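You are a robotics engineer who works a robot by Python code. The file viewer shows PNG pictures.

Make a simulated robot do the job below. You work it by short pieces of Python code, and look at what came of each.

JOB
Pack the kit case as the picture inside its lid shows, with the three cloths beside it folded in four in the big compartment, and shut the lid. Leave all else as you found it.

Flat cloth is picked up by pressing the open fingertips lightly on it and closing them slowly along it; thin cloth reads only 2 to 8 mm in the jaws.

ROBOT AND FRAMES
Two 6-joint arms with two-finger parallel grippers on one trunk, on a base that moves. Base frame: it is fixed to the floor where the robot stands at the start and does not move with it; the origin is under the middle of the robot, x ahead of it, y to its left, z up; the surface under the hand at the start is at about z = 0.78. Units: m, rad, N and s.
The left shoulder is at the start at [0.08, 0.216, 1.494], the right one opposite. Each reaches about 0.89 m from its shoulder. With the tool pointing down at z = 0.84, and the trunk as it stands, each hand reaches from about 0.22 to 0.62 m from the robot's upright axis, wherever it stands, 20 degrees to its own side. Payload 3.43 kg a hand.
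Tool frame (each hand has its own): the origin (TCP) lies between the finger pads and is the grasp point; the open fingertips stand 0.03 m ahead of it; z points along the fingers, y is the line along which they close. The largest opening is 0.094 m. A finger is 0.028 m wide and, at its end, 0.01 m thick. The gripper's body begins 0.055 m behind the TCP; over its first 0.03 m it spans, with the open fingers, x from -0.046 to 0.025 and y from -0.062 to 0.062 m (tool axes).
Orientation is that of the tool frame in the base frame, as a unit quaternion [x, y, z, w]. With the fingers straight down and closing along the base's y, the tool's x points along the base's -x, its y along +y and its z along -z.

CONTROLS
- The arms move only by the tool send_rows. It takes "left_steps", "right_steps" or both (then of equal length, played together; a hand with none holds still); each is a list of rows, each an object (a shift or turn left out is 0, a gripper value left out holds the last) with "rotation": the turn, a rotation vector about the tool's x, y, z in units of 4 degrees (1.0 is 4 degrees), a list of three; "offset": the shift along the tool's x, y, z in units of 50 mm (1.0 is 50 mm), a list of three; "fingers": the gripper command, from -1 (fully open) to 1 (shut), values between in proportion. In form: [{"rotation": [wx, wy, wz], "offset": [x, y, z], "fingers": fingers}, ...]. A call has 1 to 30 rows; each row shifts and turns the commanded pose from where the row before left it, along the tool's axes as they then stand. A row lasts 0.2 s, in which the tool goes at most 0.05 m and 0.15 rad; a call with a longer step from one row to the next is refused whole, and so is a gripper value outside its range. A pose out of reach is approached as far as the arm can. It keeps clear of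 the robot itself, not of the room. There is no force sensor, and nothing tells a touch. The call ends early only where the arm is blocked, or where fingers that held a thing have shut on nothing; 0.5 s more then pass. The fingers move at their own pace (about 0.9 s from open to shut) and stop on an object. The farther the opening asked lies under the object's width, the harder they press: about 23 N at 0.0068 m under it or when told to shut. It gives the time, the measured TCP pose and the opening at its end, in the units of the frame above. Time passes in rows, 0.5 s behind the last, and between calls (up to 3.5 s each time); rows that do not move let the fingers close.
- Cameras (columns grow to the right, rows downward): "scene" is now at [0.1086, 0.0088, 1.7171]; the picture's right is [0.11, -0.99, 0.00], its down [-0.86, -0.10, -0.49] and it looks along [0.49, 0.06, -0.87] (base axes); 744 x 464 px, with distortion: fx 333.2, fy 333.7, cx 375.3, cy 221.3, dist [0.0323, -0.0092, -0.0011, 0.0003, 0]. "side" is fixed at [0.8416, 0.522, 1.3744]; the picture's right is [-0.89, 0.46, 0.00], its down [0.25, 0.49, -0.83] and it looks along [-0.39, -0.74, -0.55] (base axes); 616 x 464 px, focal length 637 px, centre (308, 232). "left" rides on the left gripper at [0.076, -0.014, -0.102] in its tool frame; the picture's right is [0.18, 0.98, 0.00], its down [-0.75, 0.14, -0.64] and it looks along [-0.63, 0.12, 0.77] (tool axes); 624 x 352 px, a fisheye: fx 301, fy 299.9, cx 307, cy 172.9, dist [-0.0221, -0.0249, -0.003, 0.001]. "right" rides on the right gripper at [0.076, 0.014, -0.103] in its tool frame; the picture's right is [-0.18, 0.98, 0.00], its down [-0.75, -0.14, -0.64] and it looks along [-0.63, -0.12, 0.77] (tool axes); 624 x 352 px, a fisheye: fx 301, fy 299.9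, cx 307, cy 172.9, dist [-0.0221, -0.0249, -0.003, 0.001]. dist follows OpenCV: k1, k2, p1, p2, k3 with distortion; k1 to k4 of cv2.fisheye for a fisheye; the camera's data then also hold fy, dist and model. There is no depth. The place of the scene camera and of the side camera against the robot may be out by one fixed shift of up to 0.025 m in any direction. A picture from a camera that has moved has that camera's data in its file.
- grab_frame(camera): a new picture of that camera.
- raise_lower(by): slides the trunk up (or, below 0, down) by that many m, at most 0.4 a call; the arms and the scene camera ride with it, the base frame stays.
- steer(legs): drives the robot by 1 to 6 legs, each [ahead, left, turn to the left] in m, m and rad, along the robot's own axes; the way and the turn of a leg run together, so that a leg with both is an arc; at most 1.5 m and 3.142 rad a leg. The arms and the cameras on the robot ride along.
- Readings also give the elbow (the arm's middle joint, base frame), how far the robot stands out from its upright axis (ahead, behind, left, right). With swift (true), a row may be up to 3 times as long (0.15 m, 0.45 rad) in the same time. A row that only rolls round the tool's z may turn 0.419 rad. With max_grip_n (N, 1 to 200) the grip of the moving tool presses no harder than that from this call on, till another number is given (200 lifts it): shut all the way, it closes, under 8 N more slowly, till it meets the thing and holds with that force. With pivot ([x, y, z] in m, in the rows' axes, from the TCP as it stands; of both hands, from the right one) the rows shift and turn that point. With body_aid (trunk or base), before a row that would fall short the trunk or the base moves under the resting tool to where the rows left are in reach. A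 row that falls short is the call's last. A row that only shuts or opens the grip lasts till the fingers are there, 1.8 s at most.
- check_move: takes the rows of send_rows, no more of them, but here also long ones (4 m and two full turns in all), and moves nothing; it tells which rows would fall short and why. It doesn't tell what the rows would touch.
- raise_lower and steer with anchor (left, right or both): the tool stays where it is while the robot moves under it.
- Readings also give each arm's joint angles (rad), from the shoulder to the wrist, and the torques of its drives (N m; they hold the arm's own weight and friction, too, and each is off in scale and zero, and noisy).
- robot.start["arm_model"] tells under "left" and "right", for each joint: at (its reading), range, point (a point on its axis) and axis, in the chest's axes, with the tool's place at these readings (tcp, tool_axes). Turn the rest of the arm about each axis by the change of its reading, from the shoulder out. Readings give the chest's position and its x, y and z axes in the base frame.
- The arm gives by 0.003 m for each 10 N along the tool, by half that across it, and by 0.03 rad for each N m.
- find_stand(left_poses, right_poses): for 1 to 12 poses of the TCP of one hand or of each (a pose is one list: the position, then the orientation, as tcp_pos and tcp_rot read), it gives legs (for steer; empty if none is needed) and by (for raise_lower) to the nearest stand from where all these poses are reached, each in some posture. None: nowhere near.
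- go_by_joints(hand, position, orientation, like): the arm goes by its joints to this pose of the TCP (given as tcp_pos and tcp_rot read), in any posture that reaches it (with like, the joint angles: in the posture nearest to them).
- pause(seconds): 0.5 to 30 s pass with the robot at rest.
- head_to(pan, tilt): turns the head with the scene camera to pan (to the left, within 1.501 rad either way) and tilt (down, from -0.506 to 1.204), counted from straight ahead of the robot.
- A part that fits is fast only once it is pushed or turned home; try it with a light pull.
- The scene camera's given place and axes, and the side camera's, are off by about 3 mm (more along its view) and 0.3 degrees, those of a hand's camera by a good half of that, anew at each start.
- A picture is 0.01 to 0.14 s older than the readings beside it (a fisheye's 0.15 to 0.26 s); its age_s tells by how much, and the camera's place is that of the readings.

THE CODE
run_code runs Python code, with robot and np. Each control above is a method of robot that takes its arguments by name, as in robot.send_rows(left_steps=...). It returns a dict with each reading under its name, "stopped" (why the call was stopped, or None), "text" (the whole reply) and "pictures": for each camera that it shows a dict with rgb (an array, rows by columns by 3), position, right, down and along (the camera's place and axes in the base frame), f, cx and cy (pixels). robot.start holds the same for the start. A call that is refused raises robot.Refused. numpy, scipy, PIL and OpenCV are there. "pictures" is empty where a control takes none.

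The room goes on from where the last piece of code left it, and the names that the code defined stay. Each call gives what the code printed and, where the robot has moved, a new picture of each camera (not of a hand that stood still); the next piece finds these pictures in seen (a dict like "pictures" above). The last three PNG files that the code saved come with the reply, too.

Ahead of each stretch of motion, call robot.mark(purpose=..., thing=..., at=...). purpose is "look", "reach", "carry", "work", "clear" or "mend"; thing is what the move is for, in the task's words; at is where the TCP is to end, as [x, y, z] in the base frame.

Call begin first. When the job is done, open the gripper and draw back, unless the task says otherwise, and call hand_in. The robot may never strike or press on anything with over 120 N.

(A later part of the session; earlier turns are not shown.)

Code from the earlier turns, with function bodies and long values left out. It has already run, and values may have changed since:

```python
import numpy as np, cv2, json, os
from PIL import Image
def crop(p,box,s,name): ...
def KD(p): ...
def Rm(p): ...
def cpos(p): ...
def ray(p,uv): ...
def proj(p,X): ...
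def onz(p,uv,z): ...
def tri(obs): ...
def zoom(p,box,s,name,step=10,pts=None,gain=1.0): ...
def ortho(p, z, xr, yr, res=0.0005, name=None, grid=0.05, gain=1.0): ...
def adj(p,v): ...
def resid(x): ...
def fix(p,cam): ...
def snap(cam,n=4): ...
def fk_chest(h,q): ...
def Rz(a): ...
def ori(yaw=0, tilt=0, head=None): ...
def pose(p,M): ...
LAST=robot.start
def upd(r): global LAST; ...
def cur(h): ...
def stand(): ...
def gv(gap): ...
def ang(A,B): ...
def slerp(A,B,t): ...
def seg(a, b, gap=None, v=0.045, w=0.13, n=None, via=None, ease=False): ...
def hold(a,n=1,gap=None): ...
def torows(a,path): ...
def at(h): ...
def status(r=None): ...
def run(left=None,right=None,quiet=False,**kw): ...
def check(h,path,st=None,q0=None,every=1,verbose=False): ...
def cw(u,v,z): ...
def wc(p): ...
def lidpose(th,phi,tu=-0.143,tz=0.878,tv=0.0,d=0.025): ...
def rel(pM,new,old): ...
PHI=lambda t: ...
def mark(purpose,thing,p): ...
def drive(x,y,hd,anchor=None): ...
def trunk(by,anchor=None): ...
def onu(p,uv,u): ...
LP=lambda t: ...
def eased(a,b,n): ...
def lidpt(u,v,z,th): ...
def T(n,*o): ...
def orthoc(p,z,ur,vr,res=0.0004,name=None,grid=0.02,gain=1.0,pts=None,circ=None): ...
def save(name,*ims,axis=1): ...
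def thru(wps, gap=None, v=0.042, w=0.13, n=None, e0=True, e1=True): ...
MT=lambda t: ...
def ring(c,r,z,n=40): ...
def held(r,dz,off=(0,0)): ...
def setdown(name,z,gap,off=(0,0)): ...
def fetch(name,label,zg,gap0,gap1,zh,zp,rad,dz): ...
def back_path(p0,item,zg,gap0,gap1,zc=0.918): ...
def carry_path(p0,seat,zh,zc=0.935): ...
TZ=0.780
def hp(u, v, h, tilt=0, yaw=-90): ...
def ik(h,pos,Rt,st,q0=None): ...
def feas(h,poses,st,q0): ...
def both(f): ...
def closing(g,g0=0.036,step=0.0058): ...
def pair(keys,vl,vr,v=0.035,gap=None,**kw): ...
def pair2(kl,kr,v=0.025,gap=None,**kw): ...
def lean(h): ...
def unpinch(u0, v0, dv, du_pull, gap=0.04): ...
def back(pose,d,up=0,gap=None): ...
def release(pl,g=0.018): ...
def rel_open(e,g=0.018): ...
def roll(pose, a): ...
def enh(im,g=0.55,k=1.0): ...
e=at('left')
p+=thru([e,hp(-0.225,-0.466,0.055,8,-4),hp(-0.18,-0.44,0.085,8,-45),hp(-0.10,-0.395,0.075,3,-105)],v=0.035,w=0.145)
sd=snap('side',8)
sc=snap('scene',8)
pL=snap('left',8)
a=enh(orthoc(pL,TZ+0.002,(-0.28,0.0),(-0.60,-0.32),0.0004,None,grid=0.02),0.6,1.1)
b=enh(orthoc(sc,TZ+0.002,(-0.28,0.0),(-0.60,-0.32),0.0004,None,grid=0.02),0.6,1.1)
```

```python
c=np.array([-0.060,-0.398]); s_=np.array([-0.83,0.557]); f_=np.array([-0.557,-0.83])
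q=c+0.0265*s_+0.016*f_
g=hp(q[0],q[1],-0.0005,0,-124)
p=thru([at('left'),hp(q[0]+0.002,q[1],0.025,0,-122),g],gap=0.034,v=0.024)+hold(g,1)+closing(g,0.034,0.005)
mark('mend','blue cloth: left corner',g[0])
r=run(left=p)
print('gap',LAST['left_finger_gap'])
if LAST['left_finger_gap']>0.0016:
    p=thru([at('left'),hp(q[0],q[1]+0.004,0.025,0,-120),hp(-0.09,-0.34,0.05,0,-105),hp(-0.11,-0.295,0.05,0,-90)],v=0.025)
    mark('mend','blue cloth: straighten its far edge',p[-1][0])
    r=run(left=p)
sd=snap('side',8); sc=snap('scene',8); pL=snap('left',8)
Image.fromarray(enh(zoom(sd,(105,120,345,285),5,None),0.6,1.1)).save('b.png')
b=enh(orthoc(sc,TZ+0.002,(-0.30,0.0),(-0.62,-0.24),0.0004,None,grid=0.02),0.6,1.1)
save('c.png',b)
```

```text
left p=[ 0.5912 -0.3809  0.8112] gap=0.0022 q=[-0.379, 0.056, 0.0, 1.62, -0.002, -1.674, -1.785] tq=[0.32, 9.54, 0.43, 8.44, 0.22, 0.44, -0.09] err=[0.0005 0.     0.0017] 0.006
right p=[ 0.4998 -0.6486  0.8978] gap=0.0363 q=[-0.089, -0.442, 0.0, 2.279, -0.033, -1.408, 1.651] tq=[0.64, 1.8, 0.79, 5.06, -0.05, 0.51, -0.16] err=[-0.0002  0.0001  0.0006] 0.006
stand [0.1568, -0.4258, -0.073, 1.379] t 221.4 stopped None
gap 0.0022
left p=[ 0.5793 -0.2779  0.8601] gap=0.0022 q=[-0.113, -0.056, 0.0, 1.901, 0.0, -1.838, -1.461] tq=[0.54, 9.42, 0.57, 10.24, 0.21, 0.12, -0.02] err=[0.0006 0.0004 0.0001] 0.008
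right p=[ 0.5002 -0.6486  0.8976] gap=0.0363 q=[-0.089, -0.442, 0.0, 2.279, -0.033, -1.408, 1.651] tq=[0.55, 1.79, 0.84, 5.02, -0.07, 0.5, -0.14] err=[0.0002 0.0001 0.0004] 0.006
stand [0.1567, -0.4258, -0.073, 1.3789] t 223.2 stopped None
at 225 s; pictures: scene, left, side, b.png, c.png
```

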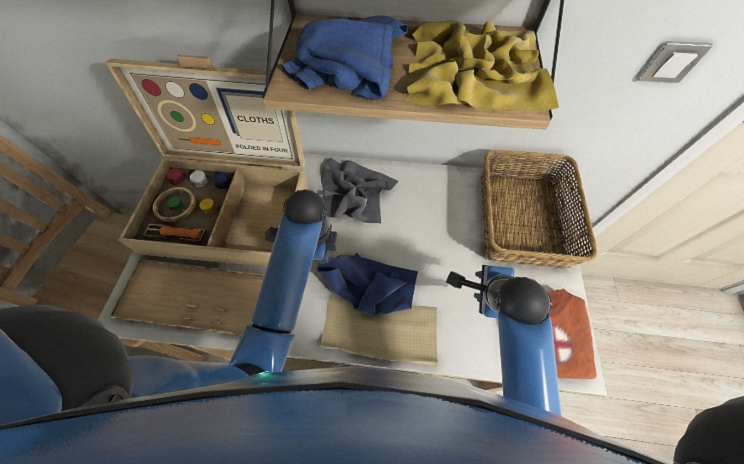

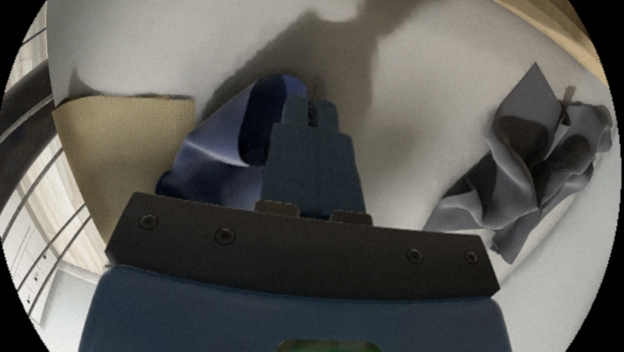

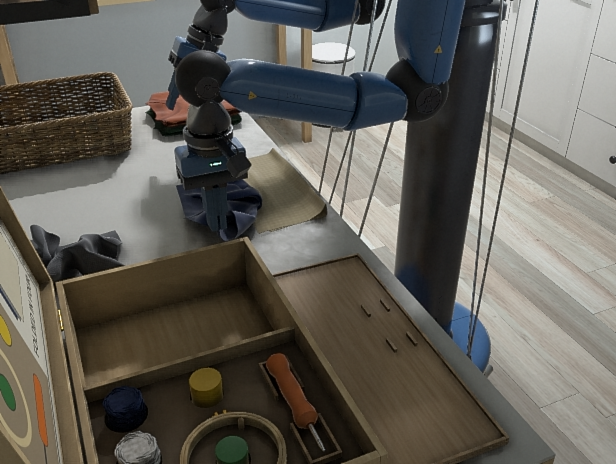

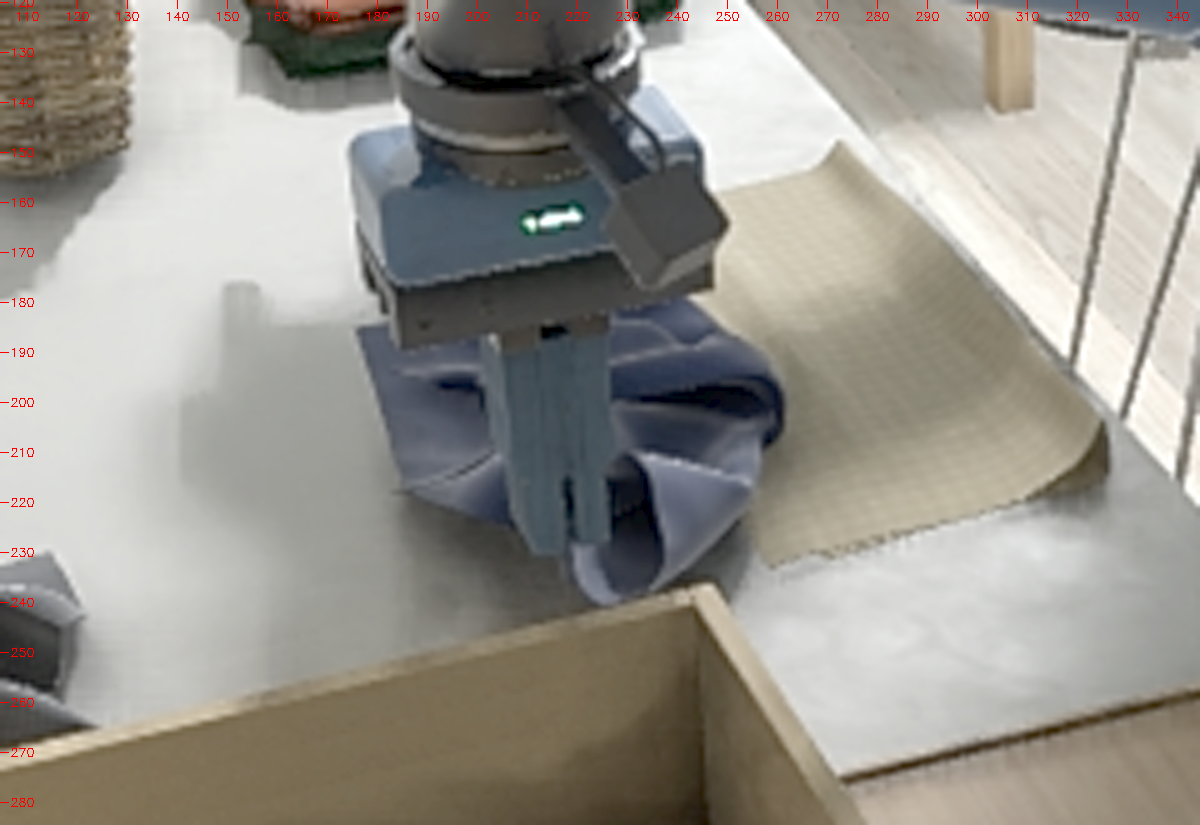

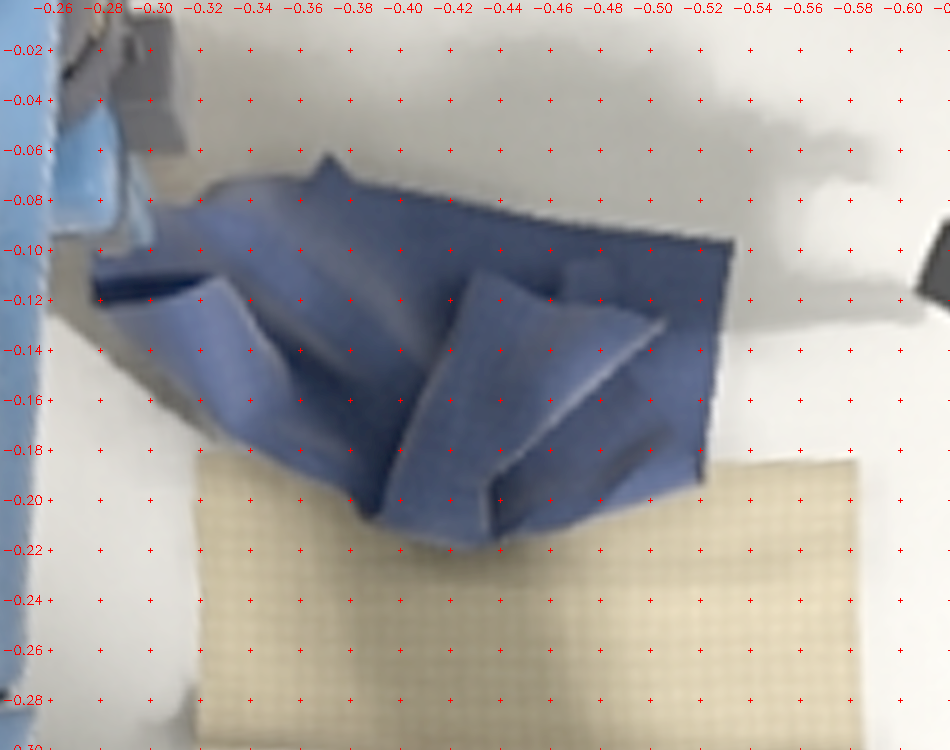

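```python
p=thru([at('right'),hp(-0.13,-0.58,0.085,10,-95),hp(-0.121,-0.520,0.055,0,-98)],v=0.035,gap=0.034)
check('right',p)
print(robot.check_move(right_steps=torows(at('right'),p))['text'])
mark('mend','blue cloth: right corner',p[-1][0])
r=run(right=p)
sd=snap('side',8); sc=snap('scene',8); pR=snap('right',8)
a=enh(orthoc(pR,TZ+0.002,(-0.22,-0.04),(-0.58,-0.40),0.0002,None,grid=0.02),0.6,1.1)
save('c.png',a)
```

```text
right rows 6 worst 0.0000 qmin [-0.48 -0.38  0.    1.83 -0.08 -1.85  1.76] qmax [-0.18  0.03  0.    2.25  0.   -1.5   2.19] elbow zmin 1.01 max dq 0.14
every row is in reach
left p=[ 0.5794 -0.2782  0.8595] gap=0.0022 q=[-0.113, -0.056, 0.0, 1.899, 0.0, -1.838, -1.452] tq=[1.03, 9.75, 0.69, 9.78, 0.17, 0.23, -0.07] err=[ 0.0007  0.0001 -0.0005] 0.006
right p=[ 0.5515 -0.5016  0.8654] gap=0.0333 q=[-0.485, 0.028, 0.0, 1.826, 0.0, -1.855, 2.185] tq=[1.04, 8.57, 0.81, 4.75, 0.08, 0.1, -0.21] err=[-0.0005  0.0004  0.0004] 0.007
stand [0.1567, -0.4258, -0.073, 1.379] t 226.6 stopped None
at 227 s; pictures: scene, right, side, c.png
```

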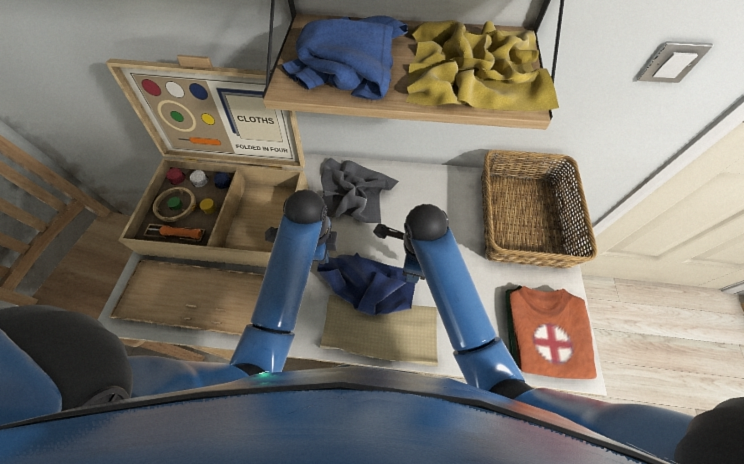

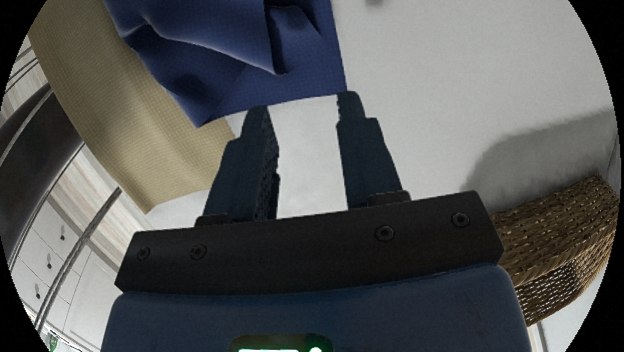

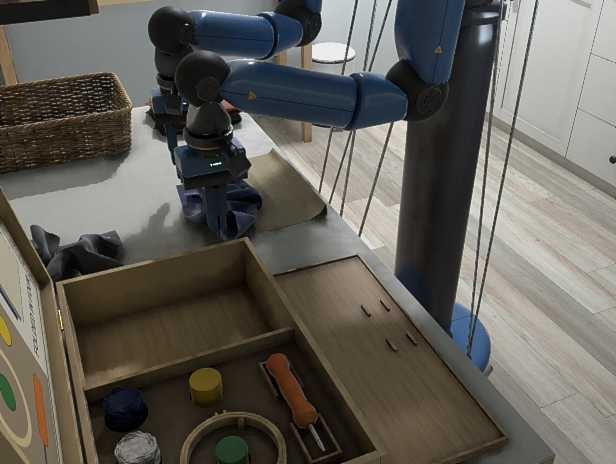

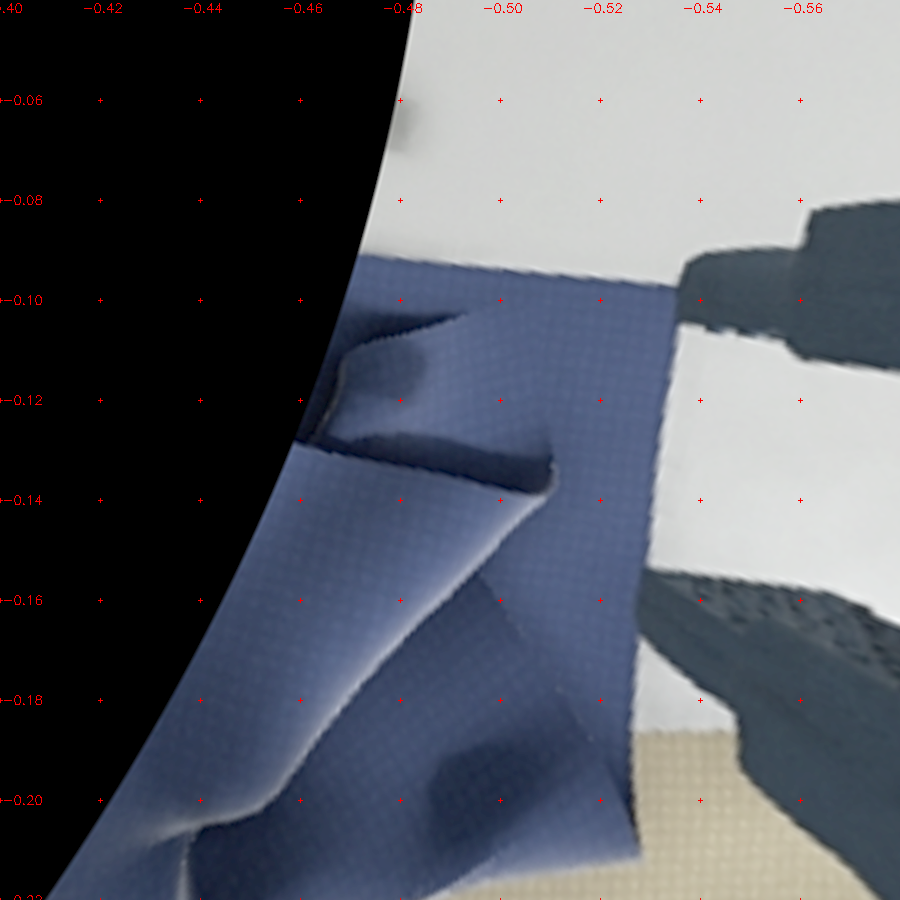

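```python
g=hp(-0.1235,-0.5215,-0.0005,0,-96)
p=thru([at('right'),hp(-0.1235,-0.524,0.022,0,-96),g],v=0.022)+hold(g,1)+closing(g,0.034,0.005)
mark('mend','blue cloth: right corner',g[0])
r=run(right=p)
sd=snap('side',8); sc=snap('scene',8); pR=snap('right',8)
Image.fromarray(enh(zoom(pR,(120,0,480,200),3,None,step=20),0.6,1.1)).save('a.png')
```

```text
left p=[ 0.5794 -0.2782  0.8596] gap=0.0022 q=[-0.113, -0.056, 0.0, 1.899, 0.0, -1.838, -1.452] tq=[0.9, 9.15, 0.78, 10.4, 0.15, 0.2, -0.16] err=[ 0.0007  0.0001 -0.0004] 0.006
right p=[ 0.5493 -0.5026  0.8114] gap=0.0022 q=[-0.483, 0.007, 0.0, 1.677, 0.002, -1.688, 2.15] tq=[0.16, 7.24, 0.74, 3.55, 0.07, -0.02, -0.15] err=[-0.0001  0.0007  0.0019] 0.004
stand [0.1568, -0.4258, -0.073, 1.3789] t 230.5 stopped None
at 231 s; pictures: scene, right, side, a.png
```

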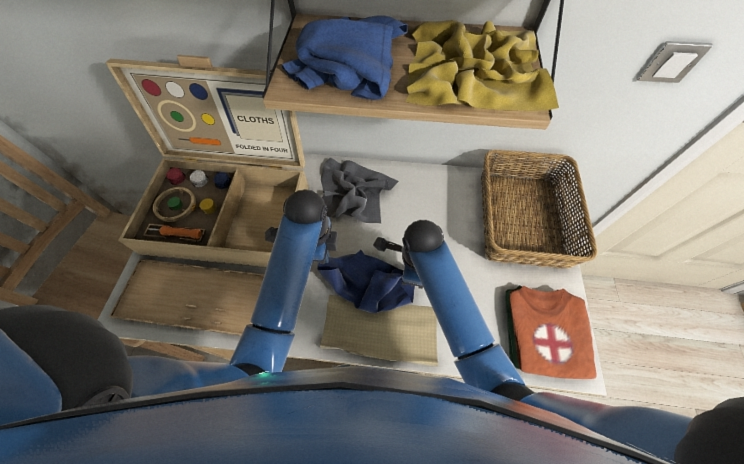

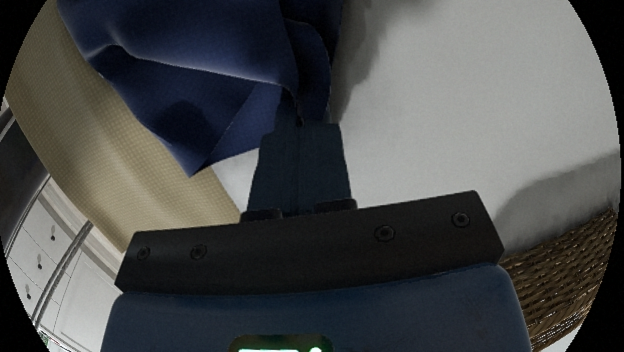

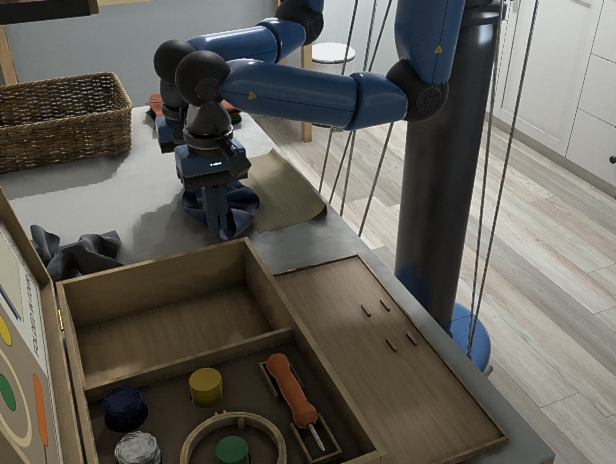

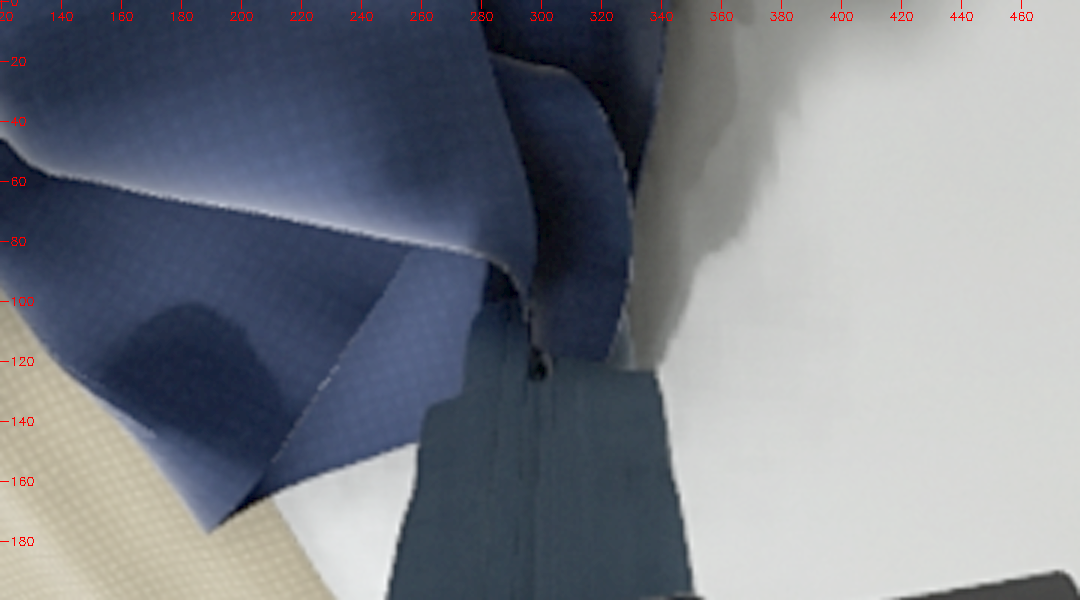

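```python
hs=0.114
kl=[(-0.108,0.062,1,),(-0.09,0.10,9)]
pl,pr=pair2([(-0.108,-0.303,0.068,2,-90),(-0.09,-0.44+hs,0.105,10,-90)],[(-0.12,-0.525,0.035,1,-95),(-0.09,-0.44-hs,0.105,10,-90)],v=0.028)
check('left',pl);check('right',pr)
mark('mend','blue cloth: hang it out flat',pl[-1][0])
r=run(left=pl,right=pr)
sd=snap('side',8); sc=snap('scene',8); pR=snap('right',8)
Image.fromarray(enh(zoom(pR,(120,0,480,200),3,None,step=20),0.6,1.1)).save('a.png')
Image.fromarray(enh(zoom(sc,(300,190,480,340),6,None),0.6,1.1)).save('c.png')
Image.fromarray(enh(zoom(sd,(105,80,345,265),5,None),0.6,1.1)).save('b.png')
```

```text
left rows 6 worst 0.0000 qmin [-0.22 -0.06  0.    1.93 -0.04 -1.87 -1.44] qmax [-0.13 -0.06  0.    2.07 -0.   -1.84 -1.36] elbow zmin 1.02 max dq 0.04
right rows 6 worst 0.0000 qmin [-0.48 -0.01  0.    1.72 -0.07 -1.85  1.95] qmax [-0.41  0.    0.    2.01 -0.   -1.72  2.15] elbow zmin 1.02 max dq 0.08
left p=[ 0.5908 -0.3101  0.9141] gap=0.0022 q=[-0.218, -0.066, 0.0, 2.075, -0.038, -1.833, -1.363] tq=[0.98, 8.98, 0.88, 9.82, 0.2, 0.52, -0.08] err=[-0.0005  0.0002 -0.0004] 0.006
right p=[ 0.5755 -0.5381  0.9156] gap=0.0022 q=[-0.403, 0.0, 0.0, 2.009, -0.066, -1.855, 1.948] tq=[0.18, 9.24, 0.81, 4.2, -0.2, 0.17, -0.14] err=[ 0.0001 -0.0004  0.0011] 0.009
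stand [0.1568, -0.4258, -0.073, 1.3789] t 232.2 stopped None
at 233 s; pictures: scene, right, left, side, a.png, c.png, b.png
```

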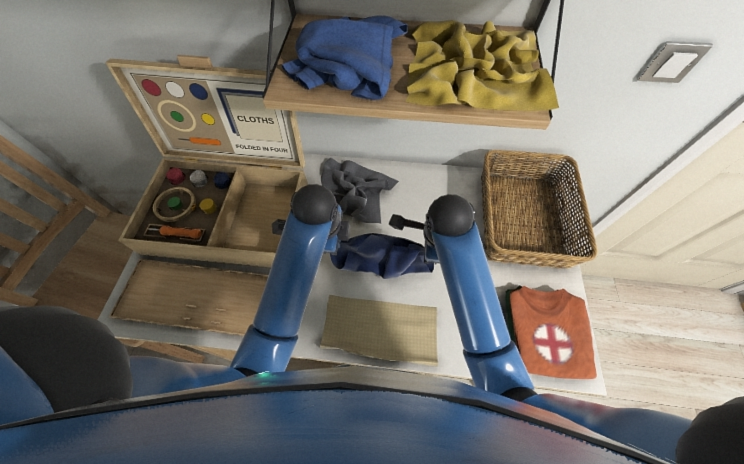

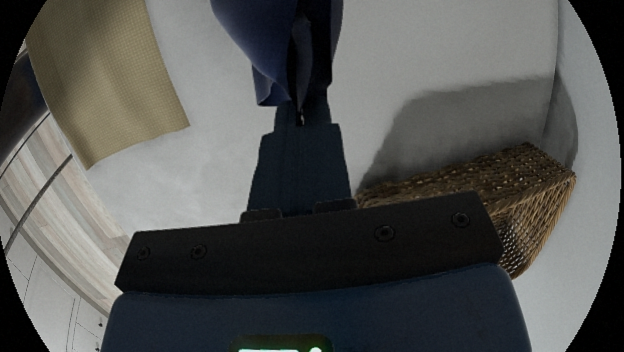

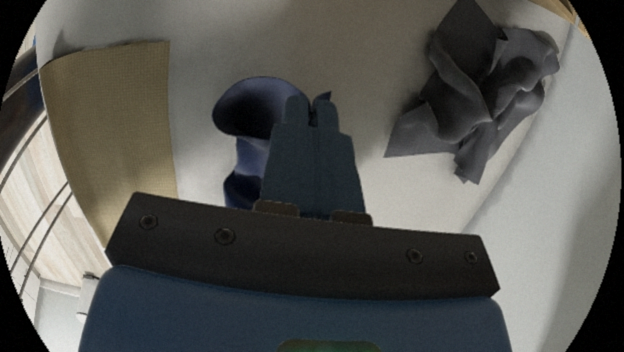

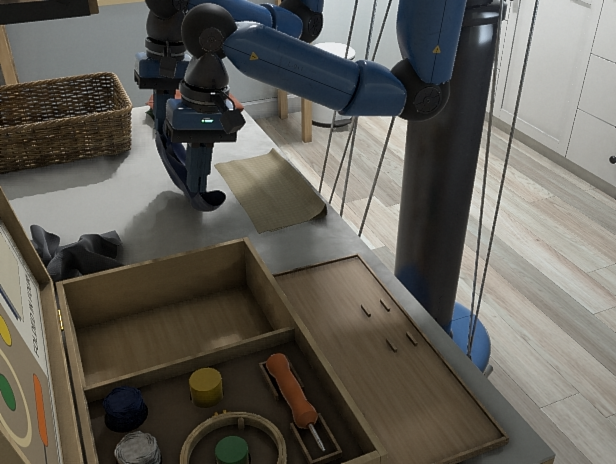

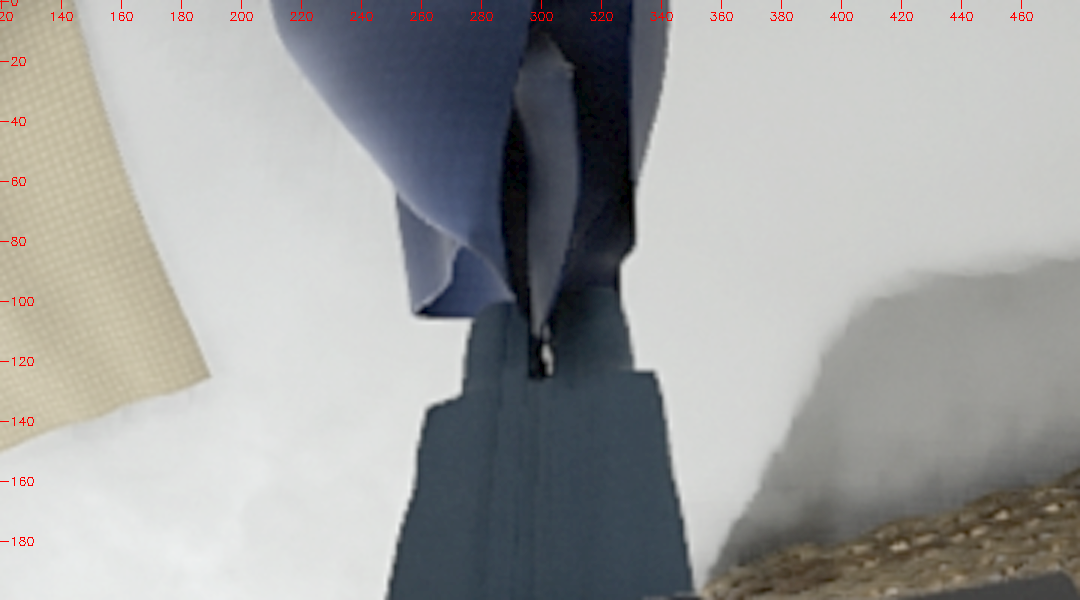

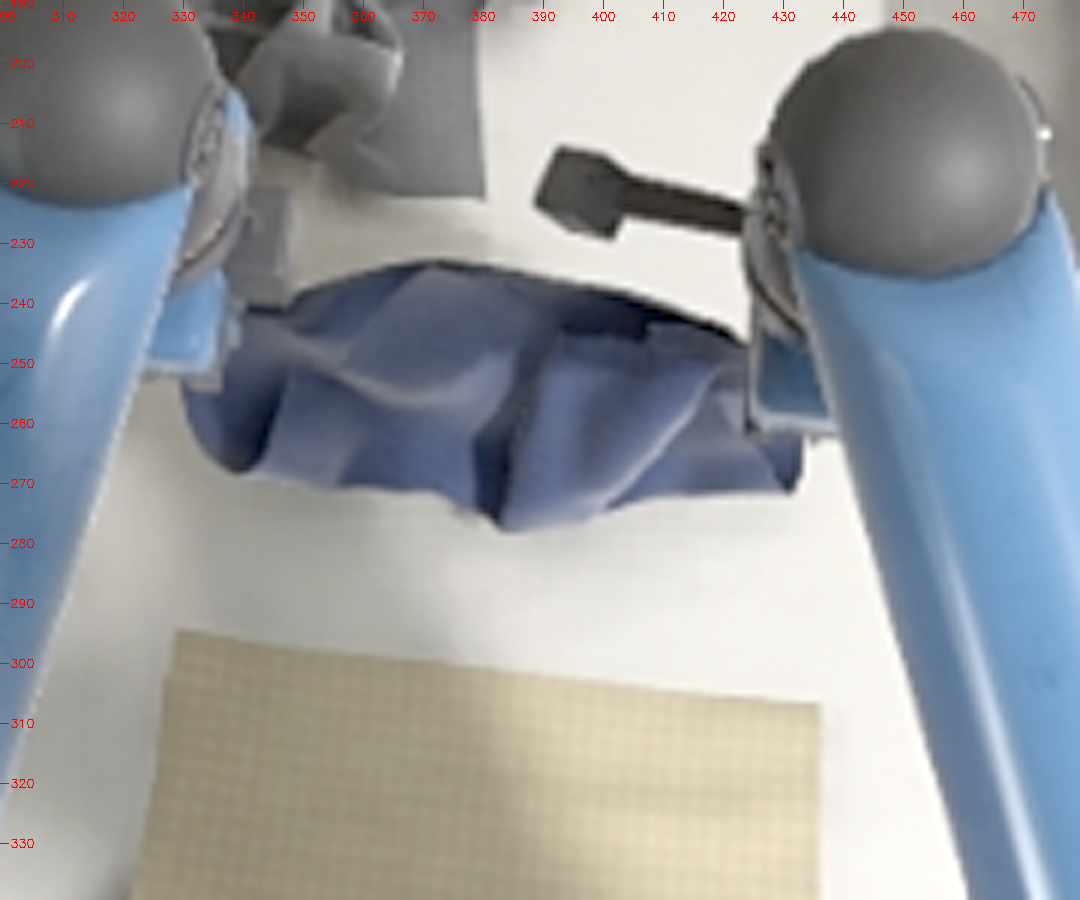

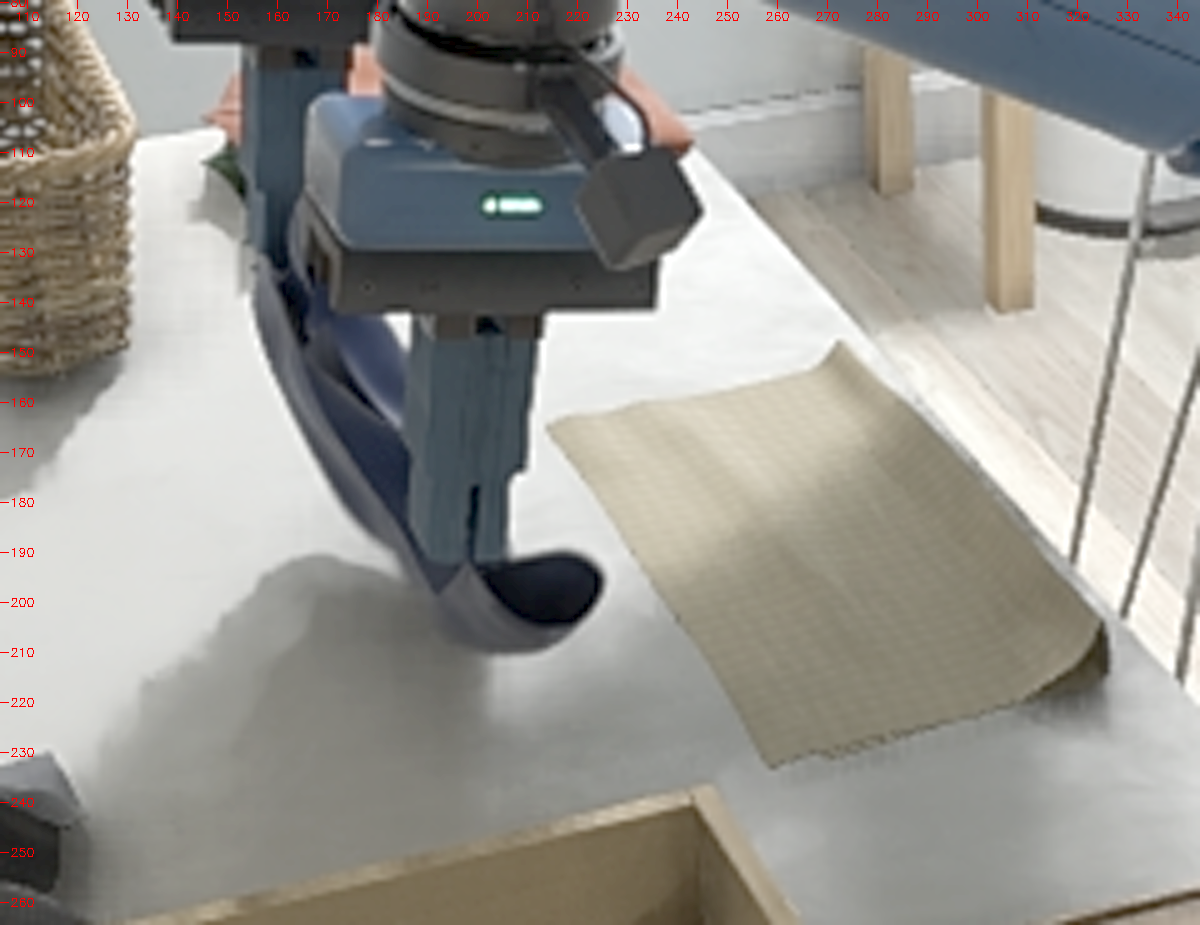

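```python
hs=0.1185; vc=-0.535
keys=[(-0.055,0.15,22),(0.0,0.205,40),(0.05,0.236,52)]
vcs=np.array([-0.47,-0.515,vc])
pl,pr=pair(keys,vcs+hs,vcs-hs,v=0.045)
check('left',pl);check('right',pr)
mark('mend','blue cloth: hang it out flat',pl[-1][0])
r=run(left=pl,right=pr)
sd=snap('side',8); sc=snap('scene',8); pR=snap('right',8); pL=snap('left',8)
save('a.png',enh(zoom(pR,(60,0,480,200),3,None,step=20),0.6,1.1),enh(zoom(pL,(60,0,480,200),3,None,step=20),0.6,1.1),axis=0)
Image.fromarray(enh(zoom(sc,(320,130,500,300),6,None),0.6,1.1)).save('c.png')
Image.fromarray(enh(zoom(sd,(20,10,260,245),4,None),0.6,1.1)).save('b.png')
```

```text
left rows 7 worst 0.0000 qmin [-0.48 -0.06  0.    2.09 -0.39 -1.81 -1.34] qmax [-0.25  0.06  0.    2.18 -0.06 -1.32 -1.16] elbow zmin 1.02 max dq 0.11
right rows 7 worst 0.0000 qmin [-0.38 -0.06  0.    2.07 -0.13 -1.81  1.67] qmax [-0.11 -0.02  0.    2.24 -0.09 -1.25  1.91] elbow zmin 1.02 max dq 0.13
left p=[ 0.7061 -0.4085  1.0339] gap=0.0022 q=[-0.478, 0.058, 0.0, 2.087, -0.386, -1.316, -1.155] tq=[0.99, 11.84, 0.63, 10.66, -0.13, 1.21, -0.09] err=[-0.0001  0.0005 -0.0006] 0.003
right p=[ 0.691  -0.6455  1.0337] gap=0.0022 q=[-0.112, -0.031, 0.0, 2.19, -0.087, -1.257, 1.665] tq=[0.57, 9.04, 0.82, 4.99, -0.1, 0.93, -0.15] err=[ 0.0013 -0.0001 -0.0008] 0.004
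stand [0.1568, -0.4258, -0.073, 1.3789] t 235.5 stopped None
at 237 s; pictures: scene, right, left, side, a.png, c.png, b.png
```

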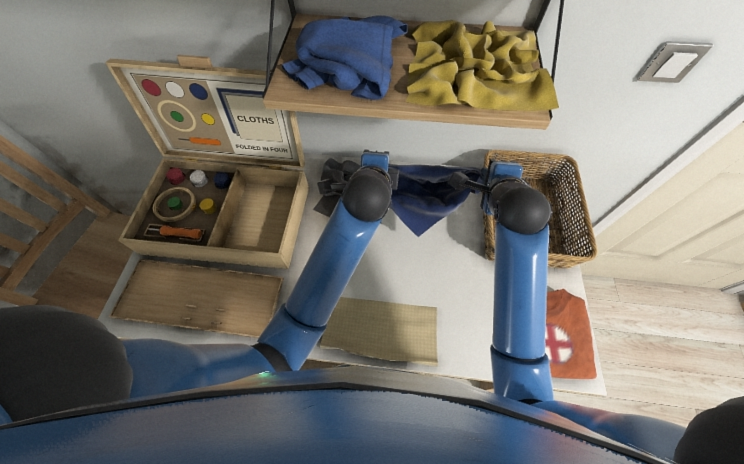

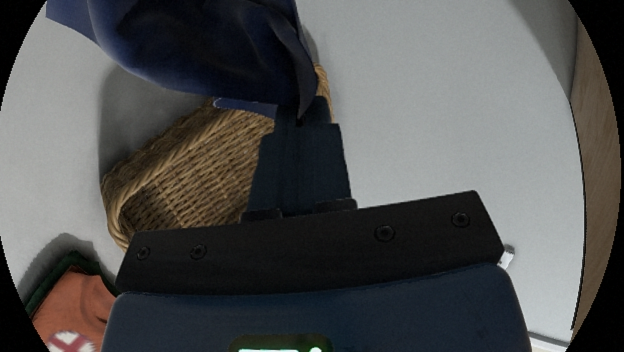

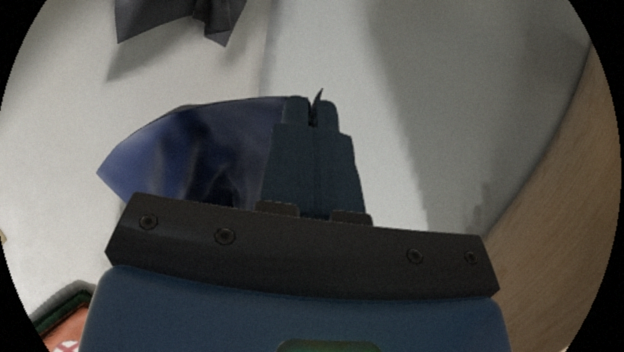

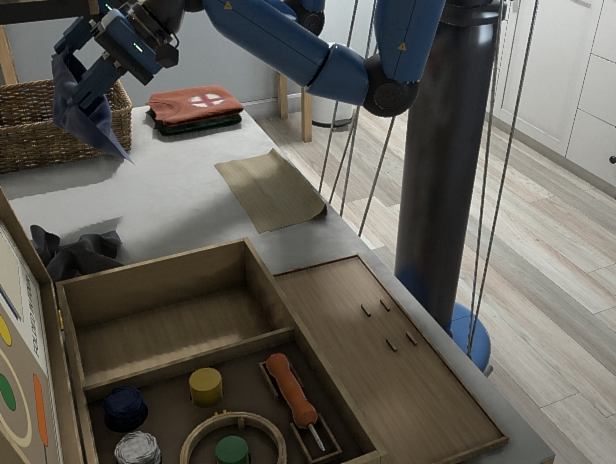

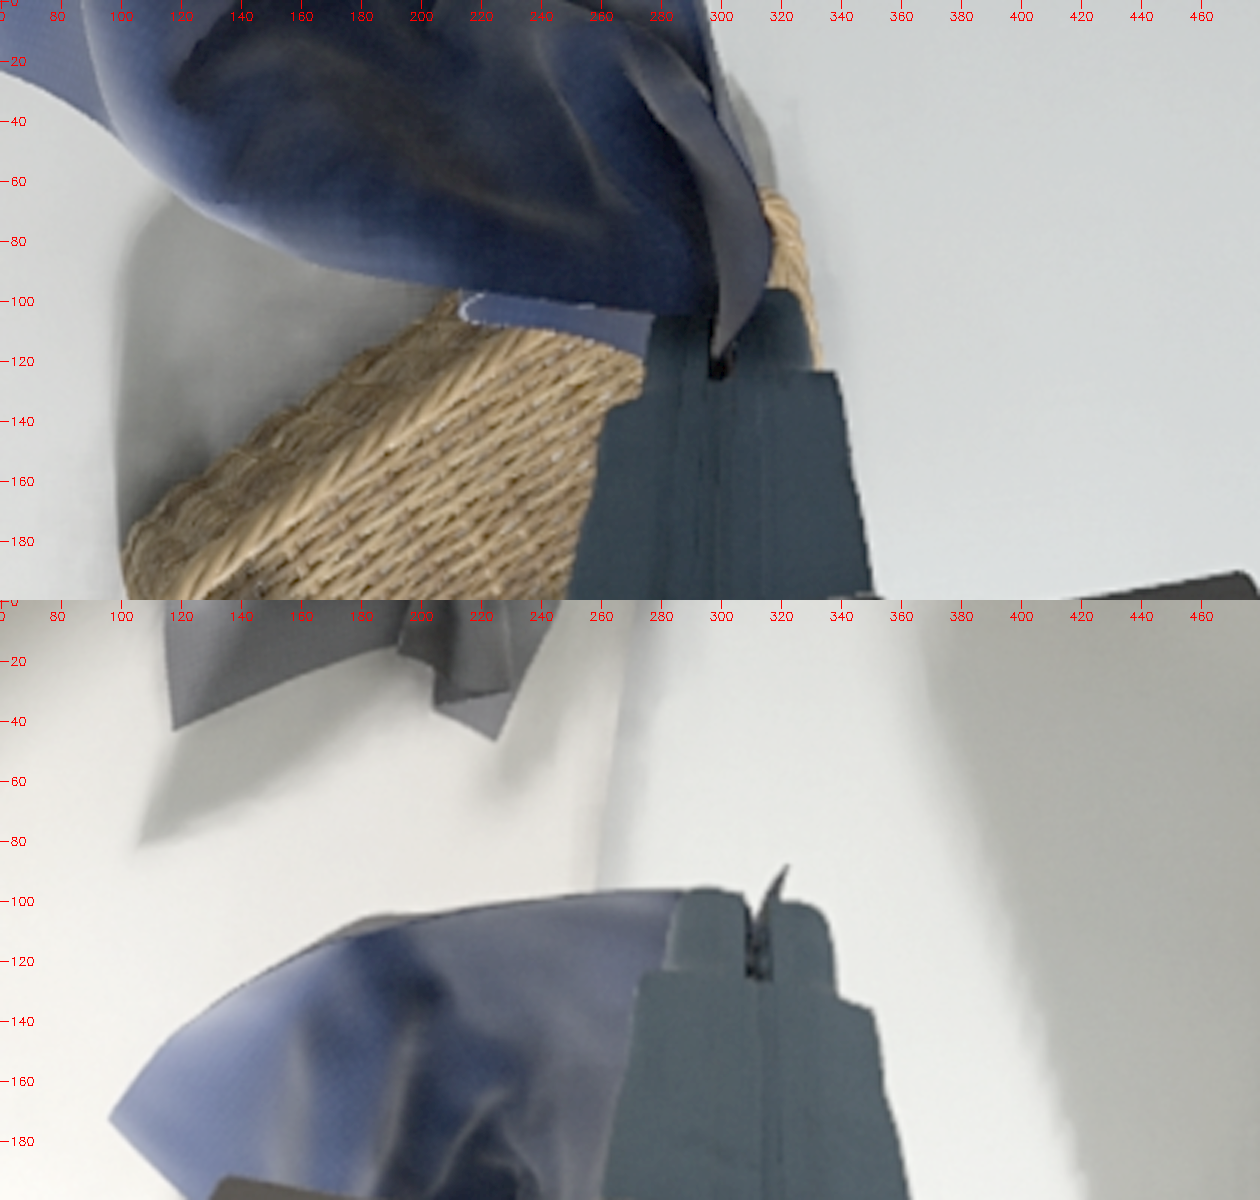

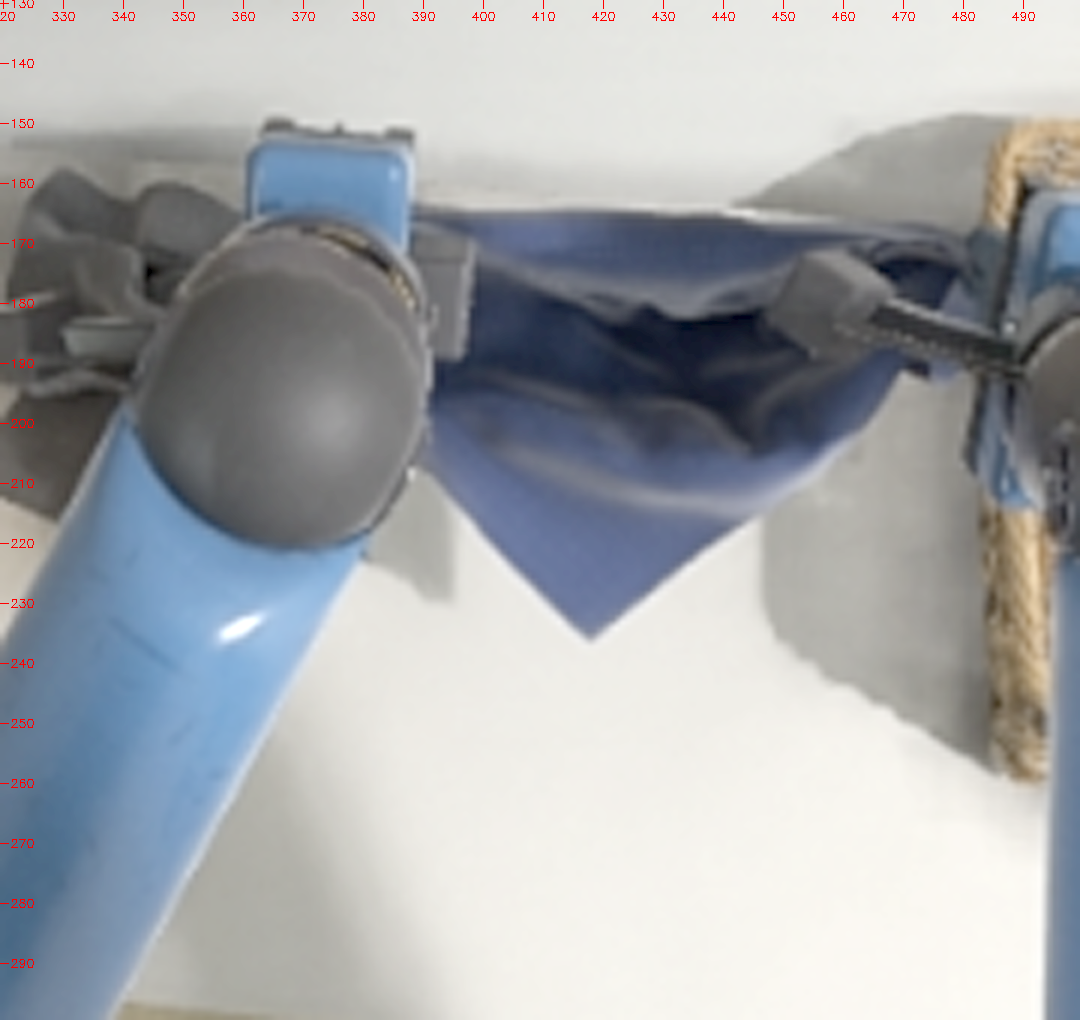

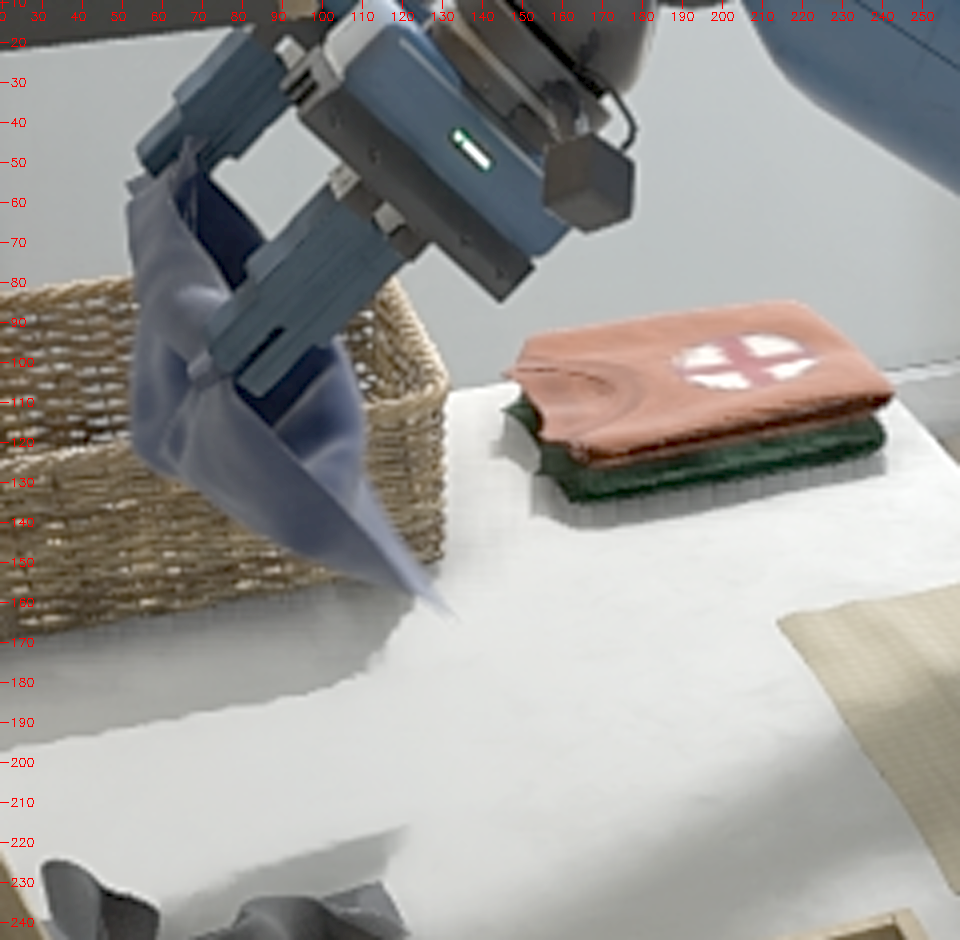

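```python
T('C',(sd,(133.5,164.5)),(sc,(417.8,236)),(pL,(96,172)))
T('lip',(sc,(455,209)),(pR,(120,65))) 
```

```text
C [ 0.6436 -0.5127  0.8437] [-0.0289 -0.5243  0.8437] [[0.2, 0.1], [-0.3, 0.4], [1.6, 0.5]]
lip [ 0.6636 -0.5867  0.9467] [-0.0038 -0.5967  0.9467] [[0.1, 0.0], [-0.1, -0.3]]
at 237 s; pictures: none, as the robot has not moved
```

```python
keys=[(0.005,0.195,43),(-0.012,0.165,38),(-0.005,0.125,33),(0.005,0.09,30)]
pl,pr=pair(keys,vc+hs,vc-hs+0.004,v=0.03)
check('left',pl);check('right',pr)
mark('mend','blue cloth: lay its free corner down',pr[-1][0])
r=run(left=pl,right=pr)
sd=snap('side',8); sc=snap('scene',8); pR=snap('right',8); pL=snap('left',8)
Image.fromarray(enh(zoom(sc,(320,170,500,320),6,None),0.6,1.1)).save('c.png')
Image.fromarray(enh(zoom(sd,(40,60,280,265),4,None),0.6,1.1)).save('b.png')
```

```text
left rows 7 worst 0.0000 qmin [-0.51 -0.02  0.    1.82 -0.38 -1.46 -1.15] qmax [-0.45  0.04  0.    2.12 -0.23 -1.36 -1.12] elbow zmin 1.02 max dq 0.10
right rows 7 worst 0.0000 qmin [-0.14 -0.13  0.    1.93 -0.09 -1.4   1.67] qmax [-0.12 -0.06  0.    2.22 -0.06 -1.3   1.69] elbow zmin 1.01 max dq 0.10
left p=[ 0.6703 -0.4057  0.8958] gap=0.0022 q=[-0.449, 0.035, 0.0, 1.826, -0.222, -1.384, -1.134] tq=[0.66, 12.05, 0.83, 11.27, -0.1, 0.61, -0.15] err=[ 0.0003  0.0008 -0.0002] 0.005
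right p=[ 0.6542 -0.6385  0.8955] gap=0.0022 q=[-0.117, -0.051, 0.0, 1.922, -0.056, -1.353, 1.684] tq=[0.59, 8.37, 0.78, 5.22, -0.07, 0.6, -0.17] err=[ 0.0005  0.0004 -0.0005] 0.003
stand [0.1567, -0.4258, -0.073, 1.3789] t 239.0 stopped None
at 239 s; pictures: scene, right, left, side, c.png, b.png
```

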